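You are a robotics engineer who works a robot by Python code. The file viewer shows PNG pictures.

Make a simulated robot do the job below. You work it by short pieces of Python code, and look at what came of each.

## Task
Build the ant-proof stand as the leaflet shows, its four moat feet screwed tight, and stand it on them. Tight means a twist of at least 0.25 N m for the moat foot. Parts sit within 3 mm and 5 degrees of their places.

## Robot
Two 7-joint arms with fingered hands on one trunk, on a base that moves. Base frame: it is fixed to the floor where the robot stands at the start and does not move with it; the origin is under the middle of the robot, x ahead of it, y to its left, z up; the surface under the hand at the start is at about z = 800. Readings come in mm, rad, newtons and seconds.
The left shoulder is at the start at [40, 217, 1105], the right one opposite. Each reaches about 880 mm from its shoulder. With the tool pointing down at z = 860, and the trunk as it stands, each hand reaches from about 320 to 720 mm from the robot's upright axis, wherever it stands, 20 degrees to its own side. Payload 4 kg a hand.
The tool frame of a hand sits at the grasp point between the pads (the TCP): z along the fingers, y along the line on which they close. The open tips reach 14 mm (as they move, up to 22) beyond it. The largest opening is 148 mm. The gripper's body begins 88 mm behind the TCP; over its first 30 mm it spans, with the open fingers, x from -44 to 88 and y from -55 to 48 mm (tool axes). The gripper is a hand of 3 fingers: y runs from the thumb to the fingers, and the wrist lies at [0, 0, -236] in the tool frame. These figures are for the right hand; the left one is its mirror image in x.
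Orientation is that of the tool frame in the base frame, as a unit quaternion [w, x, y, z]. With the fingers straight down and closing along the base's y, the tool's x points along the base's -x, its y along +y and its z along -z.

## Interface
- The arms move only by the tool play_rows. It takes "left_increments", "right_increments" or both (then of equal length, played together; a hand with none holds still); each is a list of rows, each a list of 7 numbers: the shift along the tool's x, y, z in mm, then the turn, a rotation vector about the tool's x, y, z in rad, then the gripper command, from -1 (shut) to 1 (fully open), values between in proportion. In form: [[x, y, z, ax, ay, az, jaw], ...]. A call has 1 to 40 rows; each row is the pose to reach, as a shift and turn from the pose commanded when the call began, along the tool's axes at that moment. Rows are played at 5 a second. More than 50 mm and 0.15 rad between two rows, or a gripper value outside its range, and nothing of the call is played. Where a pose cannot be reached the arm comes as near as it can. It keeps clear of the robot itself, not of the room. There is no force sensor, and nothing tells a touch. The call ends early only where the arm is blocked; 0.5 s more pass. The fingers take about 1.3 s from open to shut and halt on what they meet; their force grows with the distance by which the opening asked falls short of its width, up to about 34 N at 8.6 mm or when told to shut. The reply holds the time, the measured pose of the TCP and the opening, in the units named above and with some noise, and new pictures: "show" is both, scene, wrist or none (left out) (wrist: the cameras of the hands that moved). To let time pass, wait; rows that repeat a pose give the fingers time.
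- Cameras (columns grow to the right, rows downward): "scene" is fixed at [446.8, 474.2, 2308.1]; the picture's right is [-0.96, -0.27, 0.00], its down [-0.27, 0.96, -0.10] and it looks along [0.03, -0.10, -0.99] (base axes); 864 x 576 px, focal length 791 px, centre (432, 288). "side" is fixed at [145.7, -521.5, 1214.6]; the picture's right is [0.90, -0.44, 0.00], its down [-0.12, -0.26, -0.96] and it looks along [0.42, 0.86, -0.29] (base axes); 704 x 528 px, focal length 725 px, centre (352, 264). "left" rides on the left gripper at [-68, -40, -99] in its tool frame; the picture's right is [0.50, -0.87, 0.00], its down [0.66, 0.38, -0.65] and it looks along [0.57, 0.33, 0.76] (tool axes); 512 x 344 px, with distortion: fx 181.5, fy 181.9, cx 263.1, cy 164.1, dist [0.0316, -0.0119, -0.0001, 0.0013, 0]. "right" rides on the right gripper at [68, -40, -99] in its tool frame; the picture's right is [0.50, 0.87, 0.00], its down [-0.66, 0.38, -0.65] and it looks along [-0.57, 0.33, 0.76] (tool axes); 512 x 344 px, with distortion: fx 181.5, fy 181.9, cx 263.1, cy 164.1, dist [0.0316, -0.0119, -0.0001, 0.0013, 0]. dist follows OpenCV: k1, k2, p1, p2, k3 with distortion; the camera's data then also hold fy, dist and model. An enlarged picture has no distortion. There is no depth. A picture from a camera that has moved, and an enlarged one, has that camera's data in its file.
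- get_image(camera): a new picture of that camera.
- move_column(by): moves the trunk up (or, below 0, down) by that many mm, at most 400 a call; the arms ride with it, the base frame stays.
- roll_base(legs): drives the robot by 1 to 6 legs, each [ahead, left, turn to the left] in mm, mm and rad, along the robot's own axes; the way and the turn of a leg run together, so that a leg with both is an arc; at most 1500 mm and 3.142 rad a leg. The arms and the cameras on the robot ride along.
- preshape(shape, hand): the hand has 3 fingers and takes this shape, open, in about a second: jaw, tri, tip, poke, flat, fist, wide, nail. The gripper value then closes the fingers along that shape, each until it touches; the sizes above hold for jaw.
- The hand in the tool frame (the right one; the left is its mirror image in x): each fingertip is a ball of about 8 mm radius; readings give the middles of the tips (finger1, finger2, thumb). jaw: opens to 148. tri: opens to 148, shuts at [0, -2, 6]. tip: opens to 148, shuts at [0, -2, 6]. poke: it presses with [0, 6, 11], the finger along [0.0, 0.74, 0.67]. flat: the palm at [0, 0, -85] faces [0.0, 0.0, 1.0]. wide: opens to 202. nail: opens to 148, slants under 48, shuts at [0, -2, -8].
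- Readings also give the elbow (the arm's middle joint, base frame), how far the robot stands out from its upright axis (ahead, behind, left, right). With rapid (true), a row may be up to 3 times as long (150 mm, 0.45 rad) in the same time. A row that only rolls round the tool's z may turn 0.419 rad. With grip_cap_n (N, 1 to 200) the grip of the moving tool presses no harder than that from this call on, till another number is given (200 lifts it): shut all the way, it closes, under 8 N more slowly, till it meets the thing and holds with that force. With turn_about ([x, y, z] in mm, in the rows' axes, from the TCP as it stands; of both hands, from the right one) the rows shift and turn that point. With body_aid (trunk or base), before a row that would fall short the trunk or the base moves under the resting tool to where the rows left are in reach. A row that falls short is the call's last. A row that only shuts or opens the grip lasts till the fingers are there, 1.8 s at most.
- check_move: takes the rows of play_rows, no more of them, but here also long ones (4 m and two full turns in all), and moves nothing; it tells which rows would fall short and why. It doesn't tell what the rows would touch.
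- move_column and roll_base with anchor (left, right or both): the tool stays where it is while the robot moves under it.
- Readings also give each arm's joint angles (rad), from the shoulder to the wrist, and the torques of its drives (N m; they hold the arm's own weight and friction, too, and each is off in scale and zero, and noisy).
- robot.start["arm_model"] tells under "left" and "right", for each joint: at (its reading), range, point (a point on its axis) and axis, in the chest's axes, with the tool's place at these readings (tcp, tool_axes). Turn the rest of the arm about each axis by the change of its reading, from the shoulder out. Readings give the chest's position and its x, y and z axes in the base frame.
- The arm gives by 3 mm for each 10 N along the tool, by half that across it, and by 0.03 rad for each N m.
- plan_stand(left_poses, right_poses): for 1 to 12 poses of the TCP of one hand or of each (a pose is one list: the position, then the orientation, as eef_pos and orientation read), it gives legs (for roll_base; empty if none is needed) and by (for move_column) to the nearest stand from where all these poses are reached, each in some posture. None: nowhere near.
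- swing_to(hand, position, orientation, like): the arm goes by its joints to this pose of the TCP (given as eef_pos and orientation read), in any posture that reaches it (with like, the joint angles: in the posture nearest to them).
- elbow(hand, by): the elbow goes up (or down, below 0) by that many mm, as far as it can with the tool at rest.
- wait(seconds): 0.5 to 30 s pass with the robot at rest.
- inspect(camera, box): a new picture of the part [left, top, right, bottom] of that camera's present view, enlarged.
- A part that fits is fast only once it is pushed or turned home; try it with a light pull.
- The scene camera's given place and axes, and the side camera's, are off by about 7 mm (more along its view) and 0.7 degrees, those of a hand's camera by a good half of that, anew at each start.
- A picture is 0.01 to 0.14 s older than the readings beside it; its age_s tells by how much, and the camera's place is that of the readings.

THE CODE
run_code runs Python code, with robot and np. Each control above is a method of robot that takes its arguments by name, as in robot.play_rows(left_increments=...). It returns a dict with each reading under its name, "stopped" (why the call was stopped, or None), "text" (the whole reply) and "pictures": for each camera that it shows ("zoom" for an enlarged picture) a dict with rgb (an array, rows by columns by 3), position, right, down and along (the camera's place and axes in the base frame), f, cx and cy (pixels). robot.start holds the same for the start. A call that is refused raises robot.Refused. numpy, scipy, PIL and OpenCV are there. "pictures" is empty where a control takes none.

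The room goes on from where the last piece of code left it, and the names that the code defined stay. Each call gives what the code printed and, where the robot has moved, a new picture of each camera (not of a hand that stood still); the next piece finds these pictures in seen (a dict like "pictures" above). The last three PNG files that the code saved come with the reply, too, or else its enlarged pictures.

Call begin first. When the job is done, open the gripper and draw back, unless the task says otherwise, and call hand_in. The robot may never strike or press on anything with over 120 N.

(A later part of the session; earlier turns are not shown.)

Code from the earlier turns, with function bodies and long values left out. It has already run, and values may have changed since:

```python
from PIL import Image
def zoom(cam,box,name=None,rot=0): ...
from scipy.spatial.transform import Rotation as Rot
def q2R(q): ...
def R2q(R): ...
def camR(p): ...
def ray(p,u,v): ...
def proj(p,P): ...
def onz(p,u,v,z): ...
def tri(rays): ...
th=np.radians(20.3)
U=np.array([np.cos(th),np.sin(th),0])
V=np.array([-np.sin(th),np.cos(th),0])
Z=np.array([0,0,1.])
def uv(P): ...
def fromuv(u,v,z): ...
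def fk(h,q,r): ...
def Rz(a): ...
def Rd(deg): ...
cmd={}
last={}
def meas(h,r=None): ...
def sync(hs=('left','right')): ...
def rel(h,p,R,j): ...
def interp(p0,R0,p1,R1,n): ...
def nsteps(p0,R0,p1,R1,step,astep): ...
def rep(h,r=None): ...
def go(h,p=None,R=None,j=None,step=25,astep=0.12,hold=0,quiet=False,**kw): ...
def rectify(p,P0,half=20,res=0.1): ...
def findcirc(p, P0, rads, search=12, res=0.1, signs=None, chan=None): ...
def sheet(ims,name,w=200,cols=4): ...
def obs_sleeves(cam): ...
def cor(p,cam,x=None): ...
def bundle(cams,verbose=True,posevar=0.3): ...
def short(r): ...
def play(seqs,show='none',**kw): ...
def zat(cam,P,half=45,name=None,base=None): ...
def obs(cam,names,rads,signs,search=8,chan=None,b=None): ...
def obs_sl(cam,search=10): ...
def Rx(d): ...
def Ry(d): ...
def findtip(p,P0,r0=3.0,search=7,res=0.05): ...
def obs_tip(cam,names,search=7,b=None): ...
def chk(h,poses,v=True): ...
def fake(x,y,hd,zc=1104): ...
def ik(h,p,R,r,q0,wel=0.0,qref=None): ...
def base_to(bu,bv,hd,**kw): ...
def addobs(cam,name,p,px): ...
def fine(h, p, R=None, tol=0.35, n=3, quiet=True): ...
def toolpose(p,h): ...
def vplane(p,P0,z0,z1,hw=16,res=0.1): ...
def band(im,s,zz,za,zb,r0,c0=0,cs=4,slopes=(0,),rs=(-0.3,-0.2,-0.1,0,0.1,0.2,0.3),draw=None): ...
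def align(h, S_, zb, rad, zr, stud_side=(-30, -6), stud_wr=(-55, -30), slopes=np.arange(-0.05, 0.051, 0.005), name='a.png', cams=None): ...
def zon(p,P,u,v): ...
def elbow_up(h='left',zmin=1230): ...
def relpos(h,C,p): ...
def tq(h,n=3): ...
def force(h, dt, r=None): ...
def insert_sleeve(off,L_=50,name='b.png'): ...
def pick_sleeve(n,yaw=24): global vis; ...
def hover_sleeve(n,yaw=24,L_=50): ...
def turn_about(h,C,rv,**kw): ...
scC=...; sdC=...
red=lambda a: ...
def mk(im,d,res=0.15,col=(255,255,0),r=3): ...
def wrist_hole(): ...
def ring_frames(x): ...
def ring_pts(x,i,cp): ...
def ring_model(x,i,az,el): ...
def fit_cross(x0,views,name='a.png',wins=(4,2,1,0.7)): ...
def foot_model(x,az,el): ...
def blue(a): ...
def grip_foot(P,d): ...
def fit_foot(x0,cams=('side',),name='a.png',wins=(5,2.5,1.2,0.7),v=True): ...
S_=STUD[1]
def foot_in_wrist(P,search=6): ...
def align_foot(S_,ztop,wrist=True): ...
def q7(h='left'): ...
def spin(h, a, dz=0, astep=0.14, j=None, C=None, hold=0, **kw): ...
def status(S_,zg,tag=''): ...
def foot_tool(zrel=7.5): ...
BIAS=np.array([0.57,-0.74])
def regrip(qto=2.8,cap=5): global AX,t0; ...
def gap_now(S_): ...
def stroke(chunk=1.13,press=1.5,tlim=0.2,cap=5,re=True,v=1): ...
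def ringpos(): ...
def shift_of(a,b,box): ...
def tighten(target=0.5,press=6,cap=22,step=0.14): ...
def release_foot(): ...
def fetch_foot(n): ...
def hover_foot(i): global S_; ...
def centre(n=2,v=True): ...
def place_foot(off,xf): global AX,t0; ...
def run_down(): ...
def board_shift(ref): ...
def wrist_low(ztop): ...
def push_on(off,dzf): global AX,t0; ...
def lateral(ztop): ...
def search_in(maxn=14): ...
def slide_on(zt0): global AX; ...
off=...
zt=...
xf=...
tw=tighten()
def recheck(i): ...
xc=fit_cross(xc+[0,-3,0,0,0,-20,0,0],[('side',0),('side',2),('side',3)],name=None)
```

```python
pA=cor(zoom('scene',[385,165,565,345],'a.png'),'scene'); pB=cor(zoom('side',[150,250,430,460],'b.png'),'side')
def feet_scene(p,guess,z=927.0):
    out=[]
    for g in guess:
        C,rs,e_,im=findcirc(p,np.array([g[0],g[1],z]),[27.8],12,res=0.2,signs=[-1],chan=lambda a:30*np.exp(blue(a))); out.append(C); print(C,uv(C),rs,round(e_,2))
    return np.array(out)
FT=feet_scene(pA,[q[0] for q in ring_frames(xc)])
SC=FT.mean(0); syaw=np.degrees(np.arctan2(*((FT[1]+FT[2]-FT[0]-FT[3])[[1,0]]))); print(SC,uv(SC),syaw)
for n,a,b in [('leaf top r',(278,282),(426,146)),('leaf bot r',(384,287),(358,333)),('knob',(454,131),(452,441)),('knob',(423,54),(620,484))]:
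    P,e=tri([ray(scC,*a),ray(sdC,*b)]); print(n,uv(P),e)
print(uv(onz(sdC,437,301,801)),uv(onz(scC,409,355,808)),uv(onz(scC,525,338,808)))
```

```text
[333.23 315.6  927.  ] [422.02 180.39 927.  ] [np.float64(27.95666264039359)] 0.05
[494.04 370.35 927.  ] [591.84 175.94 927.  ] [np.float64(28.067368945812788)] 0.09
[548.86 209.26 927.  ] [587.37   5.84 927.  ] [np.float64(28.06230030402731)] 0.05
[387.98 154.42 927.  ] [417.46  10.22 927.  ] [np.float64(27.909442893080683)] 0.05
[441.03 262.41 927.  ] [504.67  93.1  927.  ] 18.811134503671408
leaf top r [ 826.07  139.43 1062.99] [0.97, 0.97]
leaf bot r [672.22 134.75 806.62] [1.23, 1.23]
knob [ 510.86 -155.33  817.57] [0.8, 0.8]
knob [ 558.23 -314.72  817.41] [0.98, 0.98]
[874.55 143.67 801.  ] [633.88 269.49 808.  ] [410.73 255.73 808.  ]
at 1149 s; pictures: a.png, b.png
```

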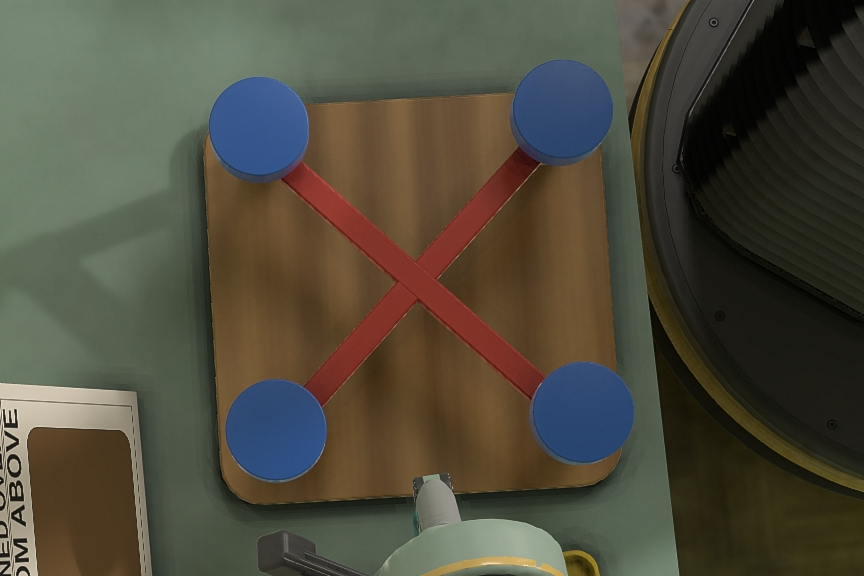

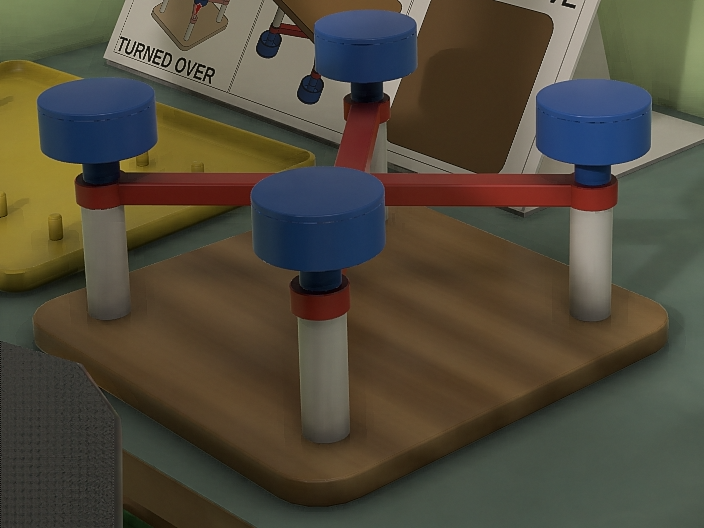

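```python
Rs0=Rz(np.radians(syaw))
for a in [(400,99),(400,497),(608,280),(212,320)]: print(Rs0.T@(onz(pA,*a,812.5)-SC))
for a,b in [((500,396),(500,421)),((150,394),(150,419))]:
    P=onz(pB,*a,812.5); print(Rs0.T@(P-SC),zon(pB,P,*b))
TZ=798.5
RT=Rz(th)   # table axes
def RV(deg): return Rot.from_rotvec(V*np.radians(-deg)).as_matrix()   # far side goes up
# stand frame: origin at the middle of the board's flat face, z toward the feet
Rg1=Rd(0); pg1=np.array([0,-12.3,85.5])
def pose1(thd,ue,vc,clear=0):
    Rs=RV(thd)@RT; o=fromuv(ue,vc,TZ+clear)-Rs@np.array([-115,0,0]); return o,Rs
Rg2=np.array([[0,-1,0],[0,0,-1],[-1,0,0.]]).T   # columns: tool x,y,z in the stand frame (to check below)
ty=np.array([0,0,1.]); tz=np.array([-1.,0,0]); Rg2=np.stack([np.cross(ty,tz),ty,tz],1); pg2=np.array([115-20,0,7-0.0])
def pose2(phd,up,vc,clear=0):
    Rs=RV(90+phd)@RT; o=fromuv(up,vc,TZ+clear)-Rs@np.array([-113,0,128.5]); return o,Rs
def hand(oR,pg,Rg): return oR[0]+oR[1]@pg,oR[1]@Rg
vc=5
path=[(SC*[1,1,0]+Z*TZ+Rs0@pg1,Rs0@Rg1)]+[hand(pose1(t,ue,vc),pg1,Rg1) for t,ue in [(0,430),(20,480),(40,540),(55,565),(70,565),(90,565)]]
path2=[hand(pose2(t,up,vc),pg2,Rg2) for t,up in [(0,436),(17,540),(30,630),(45,630),(60,630),(75,630),(90,630)]]
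for p_,R_ in path+path2: print(uv(p_),'wrist',uv(p_-236*R_[:,2]),'cam',uv(p_+R_@np.array([-68,-40,-99])))
for bu,bv,hd,zc in [(-40,-120,5,1104),(-60,-60,10,1104),(-20,-150,0,1104),(-40,-100,-10,1104),(-60,-150,-5,1150)]:
    b=fromuv(bu,bv,0); r=fake(b[0],b[1],hd,zc); print(bu,bv,hd,zc)
    for pth,qq in ((path,np.array([-0.3,2.1,0.2,1.9,-1.55,1.5,-1.0])),(path2,np.array([-0.6,2.3,0.4,1.7,-1.4,1.5,0.6]))):
        for p_,R_ in pth:
            qq,e,pts,m=ik('left',p_,R_,r,qq)
            print('   err %.1f'%e,'margin %.2f'%m.min(),qq,'elb',uv(pts[3]))
        print()
```

```text
983.  ]
[545.   -7.3 884. ] wrist [ 545.    -7.3 1120. ] cam [613.  -47.3 983. ]
[558.82  -7.3  918.18] wrist [ 478.11   -7.3  1139.94] cam [ 588.86  -47.3  1034.46]
[573.14  -7.3  937.92] wrist [ 421.44   -7.3  1118.7 ] cam [ 561.59  -47.3  1057.47]
[560.92  -7.3  941.74] wrist [ 367.6    -7.3  1077.11] cam [ 518.83  -47.3  1054.23]
[523.99  -7.3  935.81] wrist [ 302.22   -7.3  1016.52] cam [ 454.22  -47.3  1033.57]
[479.5  -7.3 913.5] wrist [243.5  -7.3 913.5] cam [380.5 -47.3 981.5]
[ 557.5    5.  1006.5] wrist [ 557.5    5.  1242.5] cam [ 597.5   73.  1105.5]
[ 595.38    5.   1032.93] wrist [ 526.38    5.   1258.62] cam [ 604.69   73.   1139.3 ]
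[ 631.22    5.   1039.38] wrist [ 513.22    5.   1243.77] cam [ 616.36   73.   1145.12]
[ 568.84    5.   1031.49] wrist [ 401.96    5.   1198.37] cam [ 527.12   73.   1129.78]
[ 510.62    5.   1007.72] wrist [ 306.23    5.   1125.72] cam [ 444.88   73.   1091.86]
[460.53   5.   969.69] wrist [ 232.58    5.   1030.78] cam [ 375.26   73.   1033.95]
[422.   5. 920.] wrist [186.   5. 920.] cam [323.  73. 960.]
-40 -120 5 1104
   err 0.0 margin 0.23 [-0.91  2.33  0.59  1.79 -1.53  1.23 -1.01] elb [ 334.01  261.03 1248.34]
   err 0.0 margin 0.03 [-1.09  2.54  0.77  1.57 -1.48  1.3  -0.97] elb [ 377.13  185.   1233.25]
   err 0.0 margin 0.12 [-0.99  2.45  0.81  1.87 -1.93  1.2  -0.53] elb [ 356.62  218.77 1249.9 ]
   err 0.0 margin 0.15 [-0.98  2.42  0.78  2.1  -2.49  1.27 -0.12] elb [ 351.71  229.34 1249.45]
   err 10.7 margin 0.00 [-0.89  2.57  0.55  2.26 -2.86  1.35  0.3 ] elb [ 351.44  187.19 1284.19]
   err 65.7 margin 0.00 [-0.89  2.57  0.62  2.36 -2.86  1.54  0.25] elb [ 350.62  185.71 1286.47]
   err 143.5 margin 0.00 [-0.89  2.57  0.69  2.47 -2.86  1.69  0.24] elb [ 349.74  184.62 1288.55]

   err 0.0 margin 0.07 [-0.98  2.5   0.97  1.42 -1.61  1.74  0.34] elb [ 358.18  199.63 1263.45]
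   err 0.0 margin 0.13 [-0.95  2.44  1.05  1.55 -1.83  1.59  0.54] elb [ 348.15  219.98 1265.53]
   err 0.0 margin 0.15 [-0.95  2.42  1.03  1.63 -2.    1.42  0.73] elb [ 345.61  227.55 1263.29]
   err 0.0 margin 0.25 [-0.9   2.3   1.    2.14 -2.47  1.51  1.18] elb [ 325.53  267.32 1256.44]
   err 11.5 margin 0.00 [-0.68  2.57  0.52  2.49 -2.86  1.49  1.89] elb [ 308.46  199.32 1335.89]
   err 81.7 margin 0.00 [-0.83  2.57  0.71  2.51 -2.86  1.76  1.78] elb [ 338.67  187.18 1304.09]
   err 154.6 margin 0.00 [-0.94  2.57  0.78  2.51 -2.86  1.85  1.77] elb [ 357.85  180.73 1277.01]

-60 -60 10 1104
   err 0.0 margin 0.00 [-1.1   2.57  0.8   1.6  -1.5   1.3  -1.02] elb [ 333.05  269.75 1233.76]
   err 52.7 margin 0.00 [-1.15  2.57  0.94  1.61 -1.55  1.18 -0.85] elb [ 339.26  266.29 1220.83]
   err 26.1 margin 0.00 [-1.15  2.57  1.04  1.74 -1.96  1.22 -0.57] elb [ 338.83  265.03 1223.35]
   err 16.7 margin 0.00 [-1.15  2.57  1.02  1.92 -2.45  1.28 -0.23] elb [ 338.91  265.21 1222.95]
   err 21.2 margin 0.00 [-1.15  2.57  0.94  2.1  -2.86  1.42  0.01] elb [ 339.26  266.27 1220.86]
   err 68.0 margin 0.00 [-1.13  2.57  0.97  2.19 -2.86  1.52 -0.01] elb [ 336.76  266.35 1227.59]
   err 145.8 margin 0.00 [-1.07  2.57  0.93  2.3  -2.86  1.56  0.05] elb [ 328.88  268.33 1244.97]

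   err 38.9 margin 0.00 [-1.15  2.57  1.27  1.42 -1.75  1.7   0.45] elb [ 337.21  262.91 1229.78]
   err 27.2 margin 0.00 [-1.15  2.57  1.33  1.47 -1.97  1.62  0.56] elb [ 336.65  262.57 1231.55]
   err 22.1 margin 0.00 [-1.15  2.57  1.3   1.51 -2.12  1.46  0.71] elb [ 336.97  262.75 1230.56]
   err 0.0 margin 0.00 [-1.04  2.57  1.14  1.92 -2.44  1.49  1.19] elb [ 323.67  266.51 1257.68]
   err 14.3 margin 0.00 [-1.03  2.57  1.03  2.29 -2.86  1.7   1.51] elb [ 322.79  268.01 1258.26]
   err 79.9 margin 0.00 [-0.98  2.57  0.96  2.43 -2.86  1.7   1.63] elb [ 314.65  270.42 1271.93]
   err 150.5 margin 0.00 [-1.    2.57  0.95  2.51 -2.86  1.72  1.67] elb [ 318.27  269.93 1265.6 ]

-20 -150 0 1104
   err 0.0 margin 0.40 [-0.69  2.17  0.35  1.94 -1.58  1.21 -0.99] elb [ 338.36  260.83 1254.17]
   err 0.0 margin 0.21 [-0.94  2.36  0.61  1.77 -1.52  1.24 -0.9 ] elb [ 391.05  188.04 1246.94]
   err 0.0 margin 0.28 [-0.82  2.28  0.61  2.04 -1.98  1.17 -0.47] elb [ 366.74  218.24 1261.09]
   err 0.0 margin 0.25 [-0.82  2.24  0.61  2.26 -2.57  1.31 -0.09] elb [ 363.11  230.96 1252.07]
   err 20.4 margin 0.00 [-0.73  2.45  0.36  2.4  -2.86  1.34  0.32] elb [ 365.2   176.14 1301.51]
   err 71.8 margin 0.00 [-0.75  2.57  0.42  2.5  -2.86  1.57  0.4 ] elb [ 371.    134.46 1317.4 ]
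   err 148.4 margin 0.00 [-0.85  2.57  0.57  2.51 -2.86  1.81  0.34] elb [ 389.72  124.03 1294.83]

   err 0.0 margin 0.23 [-0.78  2.33  0.74  1.62 -1.55  1.65  0.4 ] elb [ 364.11  202.76 1281.53]
   err 0.0 margin 0.27 [-0.71  2.29  0.76  1.74 -1.75  1.49  0.6 ] elb [ 349.54  219.25 1287.54]
   err 0.0 margin 0.30 [-0.72  2.26  0.77  1.81 -1.96  1.36  0.8 ] elb [ 348.62  227.65 1280.18]
   err 0.0 margin 0.22 [-0.64  2.14  0.74  2.29 -2.46  1.48  1.22] elb [ 326.86  265.5  1265.62]
   err 36.7 margin 0.00 [-0.47  2.52  0.25  2.51 -2.78  1.28  1.96] elb [ 310.6   174.67 1362.62]
   err 105.5 margin 0.00 [-0.83  2.57  0.62  2.51 -2.86  1.91  1.81] elb [ 384.91  124.61 1302.04]
   err 170.3 margin 0.00 [-0.96  2.57  0.7   2.51 -2.86  2.04  1.82] elb [ 406.3   115.02 1269.9 ]

-40 -100 -10 1104
   err 0.0 margin 0.52 [-0.54  2.05  0.23  2.   -1.67  1.29 -0.88] elb [ 359.24  286.36 1241.07]
   err 0.0 margin 0.28 [-0.83  2.28  0.46  1.8  -1.5   1.2  -0.81] elb [ 408.07  195.49 1254.49]
   err 0.0 margin 0.33 [-0.69  2.24  0.44  2.07 -1.97  1.15 -0.36] elb [ 386.63  220.86 1272.32]
   err 0.0 margin 0.23 [-0.7   2.21  0.44  2.28 -2.57  1.33  0.01] elb [ 386.79  227.73 1265.4 ]
   err 17.7 margin 0.00 [-0.67  2.52  0.19  2.42 -2.86  1.36  0.51] elb [ 383.67  140.98 1323.96]
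   err 66.2 margin 0.00 [-0.74  2.57  0.34  2.51 -2.86  1.68  0.47] elb [ 394.42  114.22 1317.01]
   err 141.2 margin 0.00 [-0.87  2.57  0.52  2.51 -2.86  1.96  0.4 ] elb [ 414.92   97.61 1288.56]

   err 0.0 margin 0.25 [-0.6   2.32  0.46  1.66 -1.42  1.53  0.47] elb [ 373.6   205.95 1304.29]
   err 0.0 margin 0.27 [-0.51  2.3   0.46  1.77 -1.63  1.37  0.7 ] elb [ 357.89  220.67 1314.27]
   err 0.0 margin 0.29 [-0.5   2.28  0.45  1.85 -1.87  1.24  0.92] elb [ 357.41  227.08 1310.  ]
   err 0.0 margin 0.20 [-0.41  2.19  0.43  2.32 -2.43  1.42  1.39] elb [ 343.42  258.54 1299.89]
   err 39.5 margin 0.00 [-0.44  2.57  0.18  2.51 -2.69  1.35  2.02] elb [ 333.37  154.27 1373.23]
   err 100.4 margin 0.00 [-0.86  2.57  0.61  2.51 -2.86  2.11  1.84] elb [ 411.66   97.26 1294.11]
   err 162.0 margin 0.00 [-0.99  2.57  0.68  2.51 -2.86  2.2   1.89] elb [ 429.91   85.12 1261.78]

-60 -150 -5 1150
   err 0.0 margin 0.38 [-0.77  2.09  0.3   1.83 -1.61  1.15 -1.01] elb [ 334.75  245.92 1268.1 ]
   err 0.0 margin 0.18 [-0.97  2.35  0.42  1.66 -1.39  1.06 -0.95] elb [ 383.09  153.52 1280.86]
   err 0.0 margin 0.30 [-0.83  2.26  0.42  1.95 -1.97  0.98 -0.41] elb [ 358.76  190.9  1296.14]
   err 0.0 margin 0.21 [-0.83  2.22  0.39  2.17 -2.66  1.14  0.06] elb [ 354.85  203.57 1289.1 ]
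   err 31.5 margin 0.00 [-0.8   2.36  0.29  2.26 -2.86  1.25  0.31] elb [ 360.94  166.62 1315.6 ]
   err 82.7 margin 0.00 [-0.84  2.57  0.28  2.36 -2.86  1.48  0.49] elb [ 371.13   94.98 1339.77]
   err 155.7 margin 0.00 [-0.91  2.57  0.42  2.44 -2.86  1.75  0.46] elb [ 382.39   86.13 1323.26]

   err 0.0 margin 0.25 [-0.76  2.32  0.51  1.56 -1.43  1.45  0.38] elb [ 352.26  176.97 1321.92]
   err 0.0 margin 0.29 [-0.67  2.28  0.51  1.69 -1.65  1.27  0.63] elb [ 335.88  195.91 1331.03]
   err 0.0 margin 0.32 [-0.67  2.25  0.51  1.77 -1.91  1.13  0.87] elb [ 334.92  204.14 1324.49]
   err 0.0 margin 0.27 [-0.6   2.1   0.49  2.24 -2.56  1.34  1.33] elb [ 315.19  250.77 1298.71]
   err 35.0 margin 0.00 [-0.54  2.31  0.24  2.51 -2.86  1.42  1.8 ] elb [ 315.37  201.5  1354.13]
   err 101.4 margin 0.00 [-0.78  2.57  0.35  2.51 -2.86  1.7   2.02] elb [ 361.17   97.71 1354.22]
   err 166.8 margin 0.00 [-0.96  2.57  0.49  2.51 -2.86  1.92  2.02] elb [ 389.17   80.99 1311.83]
at 1149 s; pictures: none, as the robot has not moved
```

```python
for a in [(400,99),(400,497),(608,280),(212,320)]: print(Rs0.T@(onz(pA,*a,812.5)-SC))
for a,b in [((500,396),(500,421)),((150,394),(150,419))]:
    P=onz(pB,*a,812.5); print(Rs0.T@(P-SC),zon(pB,P,*b))
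def RU(deg): return Rot.from_rotvec(U*np.radians(-deg)).as_matrix()   # right side goes up
def pose1(thd,uc,ve,clear=0):
    Rs=RU(thd)@RT; return fromuv(uc,ve,TZ+clear)-Rs@np.array([0,115,0]),Rs
def pose2(phd,uc,vp,clear=0):
    Rs=RU(90+phd)@RT; return fromuv(uc,vp,TZ+clear)-Rs@np.array([0,113,128.5]),Rs
Rg2=(RU(90)@RT).T@Rd(20.3); pg2=np.array([0,-95,7.]); print(Rg2)
uc=510
path=[(SC*[1,1,0]+Z*TZ+Rs0@pg1,Rs0@Rg1)]+[hand(pose1(t,uc,ve),pg1,Rg1) for t,ve in [(0,150),(20,110),(40,110),(55,110),(70,110),(90,110)]]
path.append((path[-1][0]+65*V,path[-1][1]))
path2=[hand(pose2(t,uc,vp),pg2,Rg2) for t,vp in [(0,238),(17,10),(30,10),(45,10),(60,10),(75,10),(90,10)]]
path2.append((path2[-1][0]+45*V,path2[-1][1]))
for p_,R_ in path+path2: print(uv(p_),'wrist',uv(p_-236*R_[:,2]),'cam',uv(p_+R_@np.array([-68,-40,-99])))
for bu,bv,hd,zc in [(0,-45,-14,1064),(0,-100,-14,1064),(-20,-120,-5,1104)]:
    b=fromuv(bu,bv,0); r=fake(b[0],b[1],hd,zc); print(bu,bv,hd,zc)
    for pth,qq in ((path,np.array([-0.3,2.1,0.2,1.9,-1.55,1.5,-1.0])),(path2,np.array([-0.3,2.1,0.2,1.9,-1.55,1.5,-1.0]))):
        for p_,R_ in pth:
            qq,e,pts,m=ik('left',p_,R_,r,qq)
            print('   err %.1f'%e,'margin %.2f'%m.min(),qq,'elb',uv(pts[3]))
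        print()
```

```text
[  -0.57 -120.48 -114.5 ]
[  14.24  120.08 -114.5 ]
[-118.5    -2.94 -114.5 ]
[ 120.31    7.5  -114.5 ]
[  -7.25 -114.19 -114.5 ] 799.7299092386345
[-119.76   -0.12 -114.5 ] 799.7895345309819
[[-1.  0. -0.]
 [-0.  0.  1.]
 [ 0.  1.  0.]]
[504.35  80.8  884.  ] wrist [ 504.35   80.8  1120.  ] cam [571.29  39.05 983.  ]
[510.   22.7 884. ] wrist [ 510.    22.7 1120. ] cam [578.  -17.3 983. ]
[510.    19.62 922.38] wrist [ 510.    100.34 1144.15] cam [ 578.     15.89 1029.09]
[510.    67.44 945.82] wrist [ 510.    219.14 1126.61] cam [ 578.    100.44 1047.37]
[510.   107.02 951.82] wrist [ 510.    300.34 1087.18] cam [ 578.    165.17 1041.37]
[510.   146.8  947.37] wrist [ 510.    368.57 1028.08] cam [ 578.    226.15 1018.81]
[510.  195.5 925.8] wrist [510.  431.5 925.8] cam [578.  294.5 965.8]
[510.  260.5 925.8] wrist [510.  496.5 925.8] cam [578.  359.5 965.8]
[ 510.   116.5 1006.5] wrist [ 510.   116.5 1242.5] cam [ 578.    76.5 1105.5]
[ 510.    -45.38 1032.93] wrist [ 510.     23.62 1258.62] cam [ 578.    -54.69 1139.3 ]
[ 510.      8.78 1039.38] wrist [ 510.    126.78 1243.77] cam [ 578.     23.64 1145.12]
[ 510.     71.16 1031.49] wrist [ 510.    238.04 1198.37] cam [ 578.    112.88 1129.78]
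[ 510.    129.38 1007.72] wrist [ 510.    333.77 1125.72] cam [ 578.    195.12 1091.86]
[510.   179.47 969.69] wrist [ 510.    407.42 1030.78] cam [ 578.    264.74 1033.95]
[510. 218. 920.] wrist [510. 454. 920.] cam [578. 317. 960.]
[510. 263. 920.] wrist [510. 499. 920.] cam [578. 362. 960.]
0 -45 -14 1064
   err 0.0 margin 0.33 [-0.38  2.06  0.23  2.18 -1.67  1.38 -0.69] elb [ 406.69  321.78 1221.83]
   err 0.0 margin 0.35 [-0.59  2.21  0.41  2.12 -1.58  1.27 -0.55] elb [ 434.29  262.58 1241.21]
   err 0.0 margin 0.37 [-0.36  1.89  0.4   2.14 -1.55  1.3  -0.69] elb [ 401.21  355.75 1174.15]
   err 0.0 margin 0.42 [-0.42  1.35  0.83  2.1  -1.7   1.7  -1.03] elb [ 349.97  413.1  1004.99]
   err 0.0 margin 0.52 [-0.45  1.12  0.99  1.99 -1.63  1.79 -1.28] elb [305.93 417.6  936.69]
   err 0.0 margin 0.68 [-0.45  0.96  1.04  1.84 -1.51  1.86 -1.53] elb [271.   409.69 889.35]
   err 0.0 margin 0.74 [-0.41  0.81  1.01  1.57 -1.39  2.01 -1.87] elb [245.85 388.77 845.26]
   err 0.0 margin 0.61 [-0.54  0.91  1.07  1.34 -1.4   2.23 -2.14] elb [246.2  414.77 882.88]

   err 0.0 margin 0.41 [-0.02  2.16  0.12  2.02 -1.51  1.69 -1.05] elb [ 347.67  342.   1271.2 ]
   err 0.0 margin 0.29 [-0.34  2.27  0.5   1.95 -1.19  1.32 -0.76] elb [ 390.27  273.95 1289.94]
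   err 0.0 margin 0.50 [-0.09  1.94  0.38  2.01 -1.28  1.39 -0.86] elb [ 372.16  366.84 1206.92]
   err 0.0 margin 0.51 [ 0.61  1.96 -0.48  2.   -0.95  1.21 -1.24] elb [ 301.53  423.37 1185.17]
   err 0.0 margin 0.54 [ 0.94  2.02 -1.06  1.91 -0.64  1.22 -1.75] elb [ 257.94  449.84 1157.26]
   err 0.0 margin 0.56 [ 1.14  2.   -1.5   1.73 -0.43  1.41 -2.24] elb [ 250.46  460.1  1119.71]
   err 0.0 margin 0.25 [ 1.28  1.88 -1.94  1.49 -0.3   1.77 -2.75] elb [ 280.73  453.96 1079.82]
   err 0.0 margin 0.24 [ 1.5   1.9  -2.07  1.32 -0.48  1.97 -2.76] elb [ 270.72  457.84 1058.48]

0 -100 -14 1064
   err 0.0 margin 0.33 [-0.08  1.99 -0.08  2.18 -1.71  1.43 -0.85] elb [ 372.4   309.85 1210.09]
   err 0.0 margin 0.36 [-0.39  2.12  0.19  2.16 -1.61  1.3  -0.67] elb [ 407.21  255.25 1235.43]
   err 0.0 margin 0.38 [ 0.1   1.9  -0.11  2.14 -1.48  1.29 -0.88] elb [ 360.58  333.07 1182.67]
   err 0.0 margin 0.49 [ 0.68  2.   -0.83  2.02 -0.97  1.11 -1.43] elb [ 286.12  376.68 1181.71]
   err 0.0 margin 0.54 [ 0.94  2.03 -1.2   1.88 -0.7   1.22 -1.86] elb [ 256.32  396.22 1153.98]
   err 0.0 margin 0.56 [ 1.12  2.01 -1.51  1.69 -0.52  1.45 -2.26] elb [ 249.5   404.96 1122.26]
   err 0.0 margin 0.25 [ 1.39  1.9  -2.    1.38 -0.41  1.91 -2.75] elb [ 272.64  402.2  1070.44]
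   err 0.0 margin 0.24 [ 1.83  1.94 -2.18  1.08 -0.82  2.27 -2.76] elb [ 264.83  402.09 1021.31]

   err 0.0 margin 0.40 [ 0.19  2.17 -0.14  2.   -1.51  1.69 -1.21] elb [ 313.36  312.88 1270.66]
   err 0.0 margin 0.35 [-0.15  2.22  0.28  1.98 -1.17  1.35 -0.9 ] elb [ 361.5   258.44 1286.84]
   err 0.0 margin 0.52 [ 0.27  1.99 -0.04  1.99 -1.19  1.41 -1.07] elb [ 329.64  338.29 1216.73]
   err 0.0 margin 0.57 [ 0.82  2.   -0.71  1.92 -0.98  1.38 -1.42] elb [ 273.54  384.57 1173.45]
   err 0.0 margin 0.52 [ 1.08  2.05 -1.18  1.77 -0.73  1.44 -1.88] elb [ 240.06  403.37 1143.65]
   err 0.0 margin 0.55 [ 1.25  2.02 -1.58  1.56 -0.58  1.66 -2.32] elb [ 240.85  409.58 1105.82]
   err 0.0 margin 0.25 [ 1.56  1.91 -2.1   1.27 -0.54  2.02 -2.75] elb [ 268.52  403.38 1051.35]
   err 0.0 margin 0.24 [ 1.91  1.95 -2.22  1.05 -0.88  2.3  -2.76] elb [ 264.82  400.69 1011.46]

-20 -120 -5 1104
   err 0.0 margin 0.46 [-0.61  2.11  0.29  2.01 -1.64  1.24 -0.89] elb [ 357.7   279.92 1249.66]
   err 0.0 margin 0.32 [-0.76  2.25  0.43  1.99 -1.58  1.18 -0.74] elb [ 387.65  230.19 1261.2 ]
   err 0.0 margin 0.53 [-0.62  1.95  0.48  1.98 -1.45  1.18 -0.96] elb [ 343.72  314.07 1212.22]
   err 0.0 margin 0.63 [-0.52  1.54  0.61  1.86 -1.44  1.44 -1.34] elb [ 282.23  378.48 1099.46]
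   err 0.0 margin 0.64 [-0.52  1.35  0.69  1.71 -1.34  1.59 -1.63] elb [ 249.03  388.68 1041.06]
   err 0.0 margin 0.69 [-0.47  1.24  0.64  1.49 -1.22  1.75 -1.94] elb [ 232.23  386.19 1003.56]
   err 0.0 margin 0.63 [-0.25  1.13  0.4   1.11 -1.17  2.12 -2.38] elb [240.5  365.68 959.76]
   err 0.0 margin 0.16 [-0.05  1.22  0.18  0.72 -1.49  2.62 -2.84] elb [273.06 359.88 983.79]

   err 0.0 margin 0.42 [-0.26  2.15  0.2   1.88 -1.52  1.58 -1.22] elb [ 304.94  298.53 1295.71]
   err 0.0 margin 0.31 [-0.51  2.25  0.54  1.87 -1.21  1.29 -0.96] elb [ 346.94  245.27 1306.18]
   err 0.0 margin 0.61 [-0.36  1.95  0.48  1.88 -1.24  1.36 -1.13] elb [ 315.58  327.14 1236.81]
   err 0.0 margin 0.72 [-0.27  1.55  0.59  1.79 -1.4   1.64 -1.36] elb [ 284.46  377.25 1110.14]
   err 0.0 margin 0.80 [-0.35  1.31  0.74  1.62 -1.42  1.83 -1.67] elb [ 253.01  384.16 1028.36]
   err 0.0 margin 0.81 [-0.35  1.19  0.67  1.36 -1.34  1.99 -2.03] elb [235.66 378.81 985.95]
   err 0.0 margin 0.51 [-0.17  1.12  0.4   0.99 -1.35  2.3  -2.49] elb [249.41 358.89 954.31]
   err 0.1 margin 0.09 [-0.01  1.23  0.08  0.68 -1.48  2.65 -2.92] elb [277.69 358.59 987.18]
at 1149 s; pictures: none, as the robot has not moved
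```

```python
TZ=799.3
pg1=np.array([0,-12.6,84.5])
G=SC*[1,1,0]+Z*TZ+Rs0@pg1
go('left',(G[0],G[1],1000),Rd(syaw),j=-0.1,quiet=True); elbow_up(zmin=1240)
go('left',(G[0],G[1],910),hold=2)
p=cor(zat('left',SC*[1,1,0]+Z*885,half=45),'left'); im=rectify(p,SC*[1,1,0]+Z*885,30,0.12).copy()
mk(im,(0,0),0.12)
for a in range(4):
    an=np.radians(syaw+90*a); mk(im,11.3*np.array([np.cos(an),np.sin(an)]),0.12)
pt,R_=toolpose(p,'left'); ax=pt+R_@np.array([*BIAS,0]); mk(im,ax-SC,0.12,col=(0,255,255)); print(ax-SC,G-SC); Image.fromarray(im).save('a.png')
```

```text
left t 1153.1 p [445.2 250.  910.4] err [ 0.11 -0.48  0.4 ] rot(mrad,base) [-4.27  1.32  3.3 ] w 65.8 
   q [-0.244, 2.121, 0.15, 2.19, -1.578, 1.381, -0.731] tq [8.17, 10.42, 3.96, -1.67, 0.0, -0.15, 0.1] elb uv [ 396.18  321.31 1246.5 ]
[  0.91 -11.83 -12.93] [  4.06 -11.93 -43.2 ]
at 1153 s; pictures: scene, left, side, a.png
```

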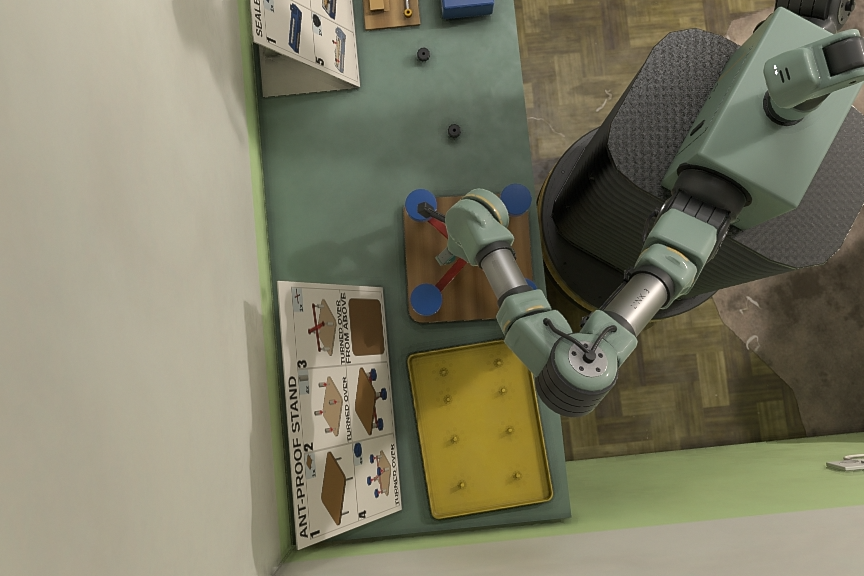

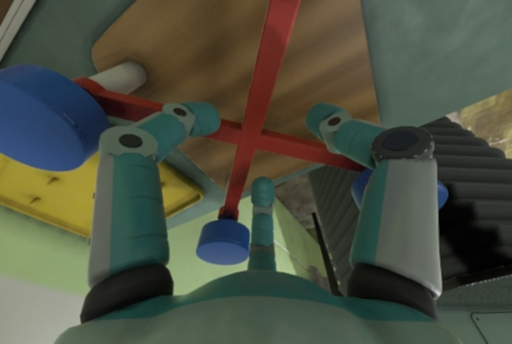

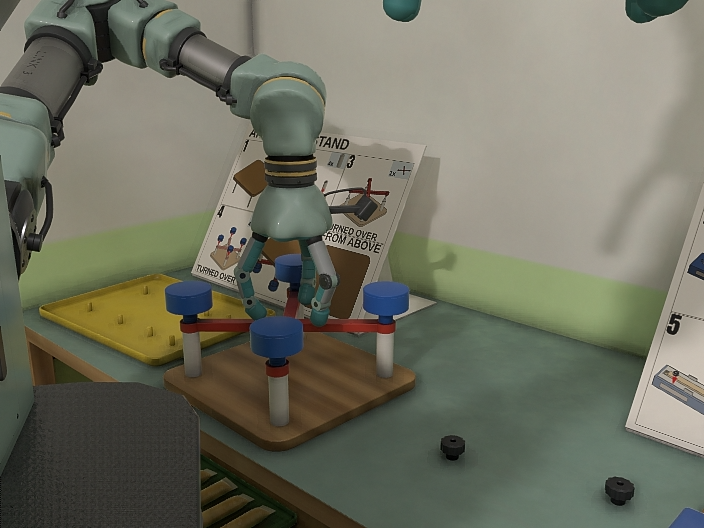

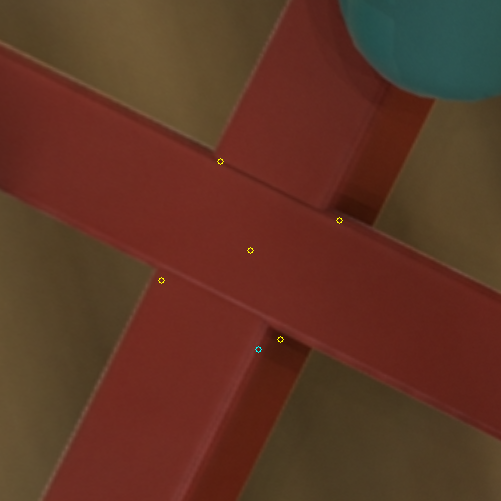

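```python
go('left',(G[0]+1.8,G[1]+1.1,884),step=8,hold=2,quiet=True)
t0=tq('left',4)
for j in [-0.35,-0.5,-1]:
    r=go('left',j=j,hold=2,quiet=True,grip_cap_n=200); print(j,r['left_gripper_width'],r['left_fingertips'],force('left',np.array(r['left_joint torques'])-t0))
W0=robot.get_image(camera='left')['pictures']['left']['rgb']
Hg=(cmd['left'][0].copy(),cmd['left'][1].copy())
for i in range(3):
    r=go('left',cmd['left'][0]+[0,0,3],step=1.5,hold=1,quiet=True); t1=tq('left',2); print(r['left_gripper_width'],r['left_fingertips'],force('left',t1-t0))
W1=robot.get_image(camera='left')['pictures']['left']['rgb']
zoom('side',[150,250,430,460],'b.png'); zoom('left',[180,90,340,200],'a.png');
```

```text
-0.35 48.3 [[-27.0, 15.1, 4.7], [28.1, 15.2, 6.3], [-0.3, -31.4, 5.8]] [-0.   -0.24  0.12]
-0.5 36.9 [[-23.1, 12.6, 6.0], [22.9, 12.7, 6.9], [-0.5, -25.8, 6.3]] [-0.74  0.42  1.89]
-1 15.6 [[-14.4, 13.2, 5.0], [15.0, 13.0, 4.2], [-0.3, 0.8, -0.1]] [-1.54  1.76  7.5 ]
15.1 [[-14.6, 11.9, 4.4], [14.1, 13.2, 3.3], [-0.3, -1.0, 0.9]] [ 0.08 -1.64 -0.9 ]
14.5 [[-15.6, 10.1, 5.0], [11.9, 14.1, 4.5], [-0.3, -1.0, 0.9]] [-0.85 -1.68 -3.77]
0.1 [[6.3, -14.4, -11.3], [-4.2, -1.2, -4.5], [0.3, 26.8, -17.7]] [ 1.82 -0.67  9.37]
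at 1169 s; pictures: scene, left, side, b.png, a.png
```

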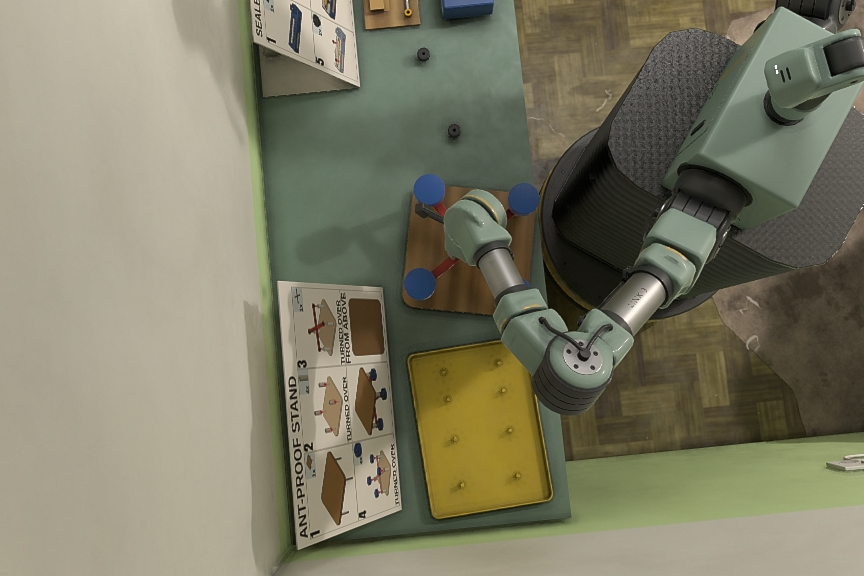

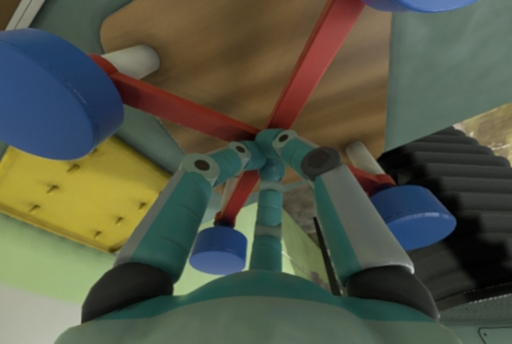

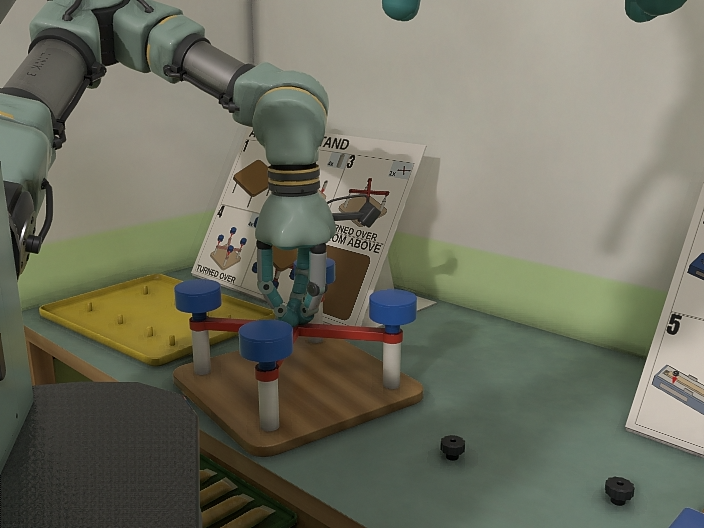

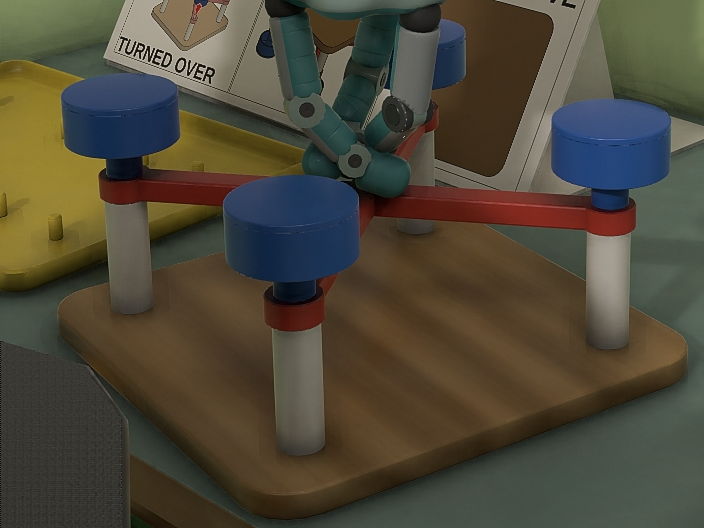

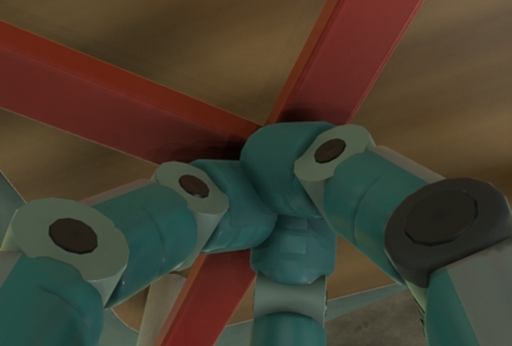

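```python
go('left',cmd['left'][0]+[0,0,30],step=8,hold=1,quiet=True)
r=go('left',j=0.1,hold=3,grip_cap_n=20); print(r['left_fingertips'])
go('left',cmd['left'][0]*[1,1,0]+[0,0,1000],quiet=True)
go('left',(380,450,1020),Rd(24),quiet=True)
pA=cor(zoom('scene',[385,160,565,340],'a.png'),'scene')
FT=feet_scene(pA,[onz(scC,*a,927) for a in [(515,293),(420,284),(429,190),(523,199)]])
SC=FT.mean(0); syaw=np.degrees(np.arctan2(*((FT[1]+FT[2]-FT[0]-FT[3])[[1,0]]))); print(SC,uv(SC),syaw)
```

```text
left t 1172.3 p [446.2 252.1 922.9] err [-0.69  0.52 -0.1 ] rot(mrad,base) [0.  0.  3.3] w 80.9 
   q [-0.222, 2.14, 0.152, 2.171, -1.55, 1.401, -0.761] tq [8.5, 10.75, 4.36, -2.25, 0.11, -0.09, 0.14] elb uv [ 389.86  318.63 1254.1 ]
[[-41.9, 23.5, 6.2], [42.4, 23.5, 6.8], [0.5, -49.0, 6.5]]
[345.06 317.2  927.  ] [433.68 177.79 927.  ] [np.float64(27.992764865694962)] 0.09
[512.49 346.54 927.  ] [600.89 147.22 927.  ] [np.float64(28.01305031320979)] 0.05
[541.88 178.96 927.  ] [570.31 -20.15 927.  ] [np.float64(28.056219497014666)] 0.05
[374.32 149.5  927.  ] [402.94  10.35 927.  ] [np.float64(27.978517998392018)] 0.05
[443.44 248.05 927.  ] [501.95  78.8  927.  ] 9.955770162636883
at 1176 s; pictures: scene, left, side, a.png
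```

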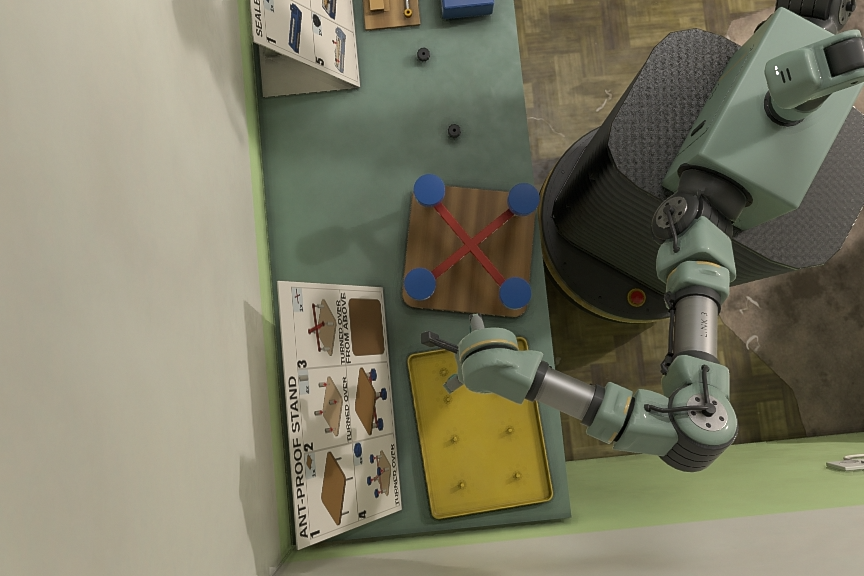

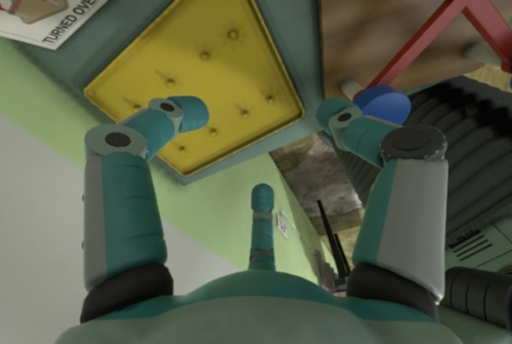

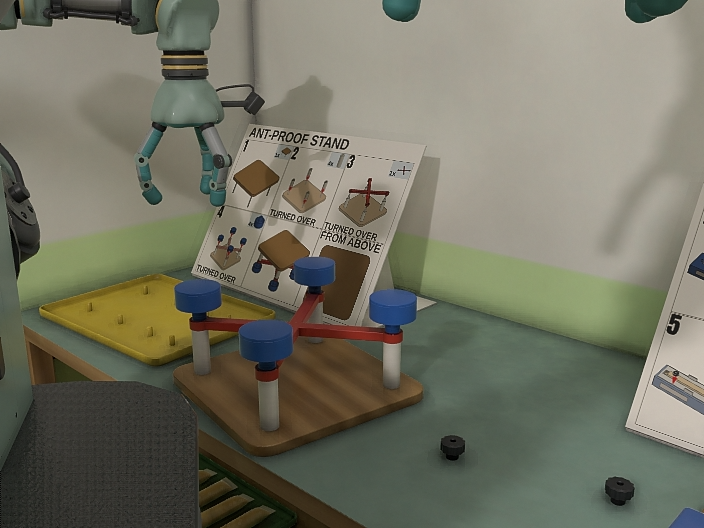

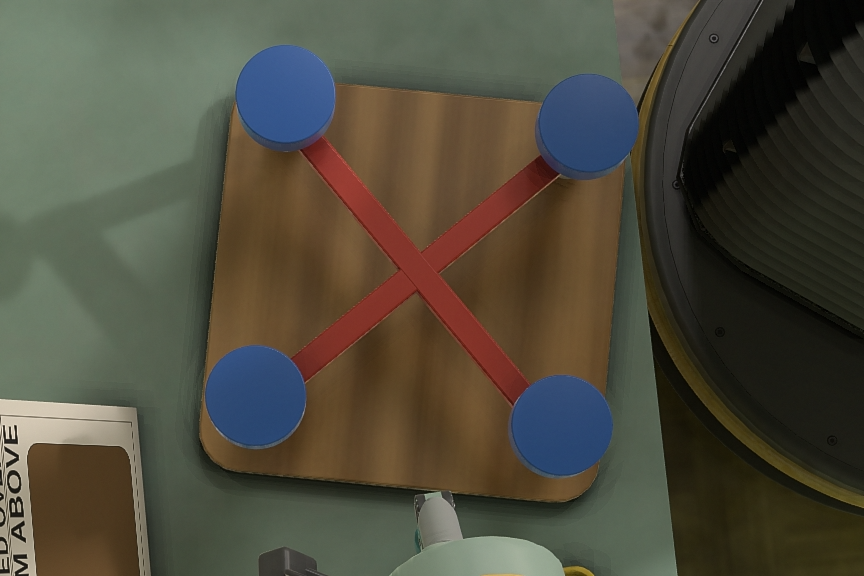

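```python
print('wrist top above TCP',zon(sdC,(445,250),290,57)-910)
Rs0=Rz(np.radians(syaw)); pg1=np.array([0,-12.6,81.0])
G=SC*[1,1,0]+Z*TZ+Rs0@pg1+[1.5,1.0,0]
go('left',(G[0],G[1],1000),Rd(syaw),j=-0.1,quiet=True); elbow_up(zmin=1240)
go('left',(G[0],G[1],910),quiet=True)
go('left',G,step=8,hold=1,quiet=True)
t0=tq('left',2)
for j in [-0.35,-0.5,-1]:
    r=go('left',j=j,hold=2,quiet=True,grip_cap_n=10); print(j,r['left_gripper_width'],r['left_fingertips'],force('left',np.array(r['left_joint torques'])-t0))
zoom('left',[180,90,340,200],'a.png')
yawT=20.3+4; SCt=fromuv(514,-6,0)
off_g=Rs0.T@(G-SC*[1,1,0])
def slide_to(C,yaw,frac=1.0):
    p0,R0=cmd['left']; p1=C*[1,1,0]+Rz(np.radians(yaw))@off_g; R1=Rd(yaw)
    p,R=interp(p0,R0,p1,R1,100)[int(100*frac)-1]
    r=go('left',p,R,step=4,astep=0.015,hold=1,quiet=True); print(r['left_fingertips'],force('left',np.array(r['left_joint torques'])-t0))
slide_to(SCt,yawT,0.4)
```

```text
wrist top above TCP 287.93892429460266
-0.35 46.9 [[-26.7, 15.9, 6.2], [27.2, 16.0, 5.6], [0.1, -31.6, 5.6]] [-0.38 -0.4   1.23]
-0.5 36.4 [[-23.1, 13.4, 6.0], [23.2, 13.4, 6.5], [-0.5, -26.1, 6.7]] [-0.54  0.03  1.  ]
-1 13.1 [[-16.2, 10.3, 4.7], [17.0, 10.9, 4.4], [0.4, -3.7, 3.5]] [-4.84  0.34 14.99]
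[[-18.3, 12.3, 5.8], [15.8, 14.0, 4.7], [-0.1, -2.2, 2.4]] [-2.23  4.19 12.01]
at 1190 s; pictures: scene, left, side, a.png
```

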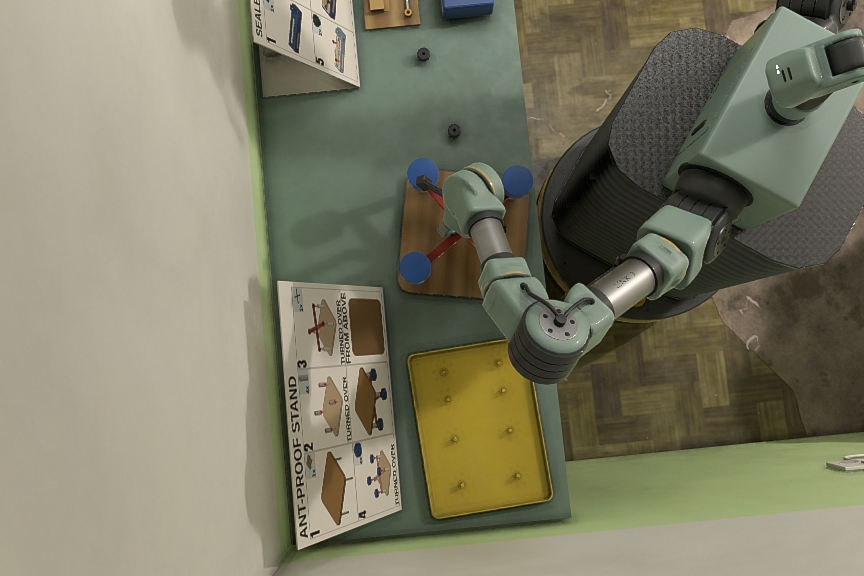

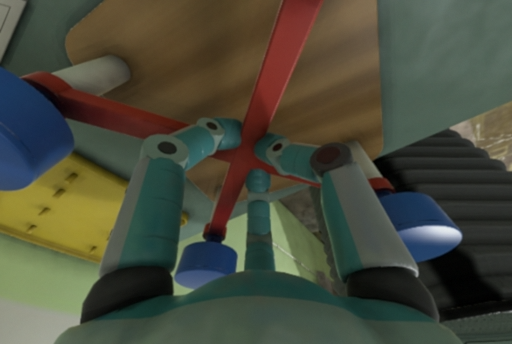

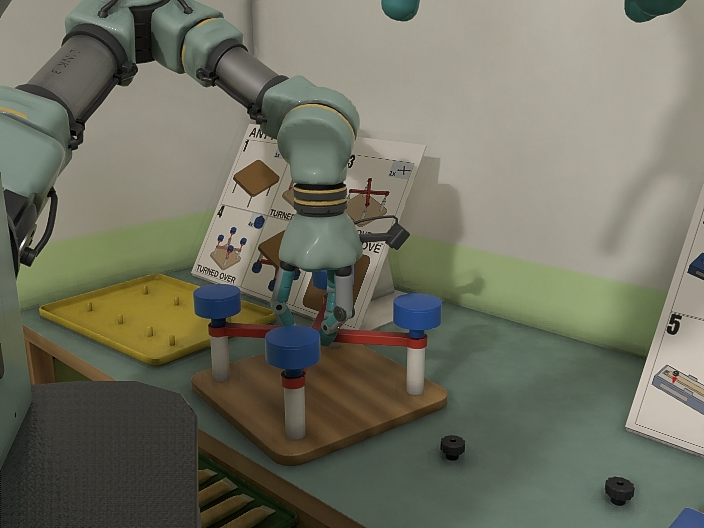

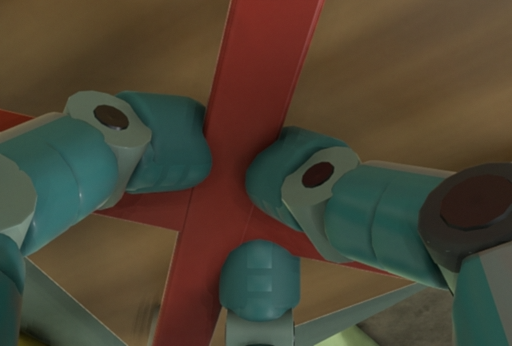

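```python
rep('left'); print(last['r']['chest position'])
p=cor(zat('side',cmd['left'][0],half=44,name='a.png'),'side'); print(proj(p,[cmd['left'][0],cmd['left'][0]*[1,1,0]+Z*885]))
```

```text
left t 1189.7 p [464.1 208.9 885.5] err [-0.39  1.89  5.2 ] rot(mrad,base) [ 2.25 -1.71  0.84] w 13.0 
   q [-0.503, 2.199, 0.328, 2.176, -1.583, 1.257, -0.613] tq [6.76, 7.2, 2.72, -1.03, 0.18, -0.97, 0.18] elb uv [ 427.28  274.51 1246.1 ]
[18.3, -43.2, 1065.8]
[[355.89 269.51]
 [355.6  247.49]]
at 1190 s; pictures: a.png
```

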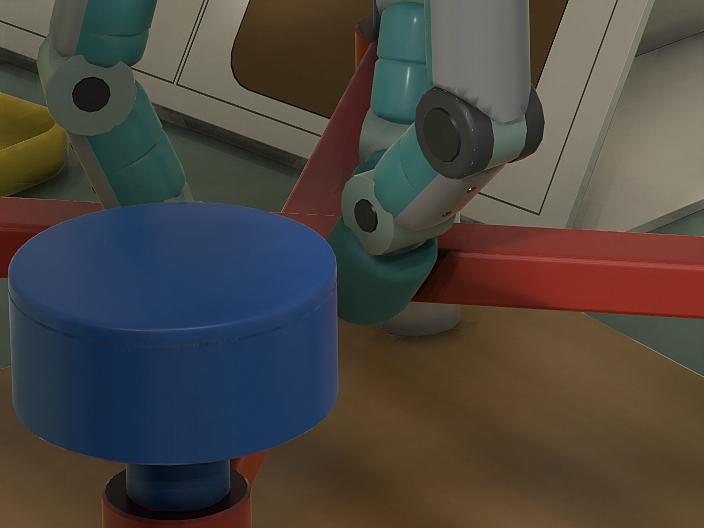

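```python
r=go('left',j=-0.55,hold=2,quiet=True); print(r['left_fingertips'],force('left',np.array(r['left_joint torques'])-t0))
slide_to(SCt,yawT,0.6)
zoom('scene',[385,110,565,290],'a.png'); zoom('side',[200,280,500,490],'b.png');
```

```text
[[-22.0, 12.1, 5.5], [23.7, 12.7, 5.8], [0.3, -25.1, 6.0]] [-0.21  0.76  0.59]
[[-24.2, 13.9, 7.0], [26.3, 16.9, 7.2], [0.3, -25.1, 6.0]] [-3.37  5.18  4.02]
at 1193 s; pictures: scene, left, side, a.png, b.png
```

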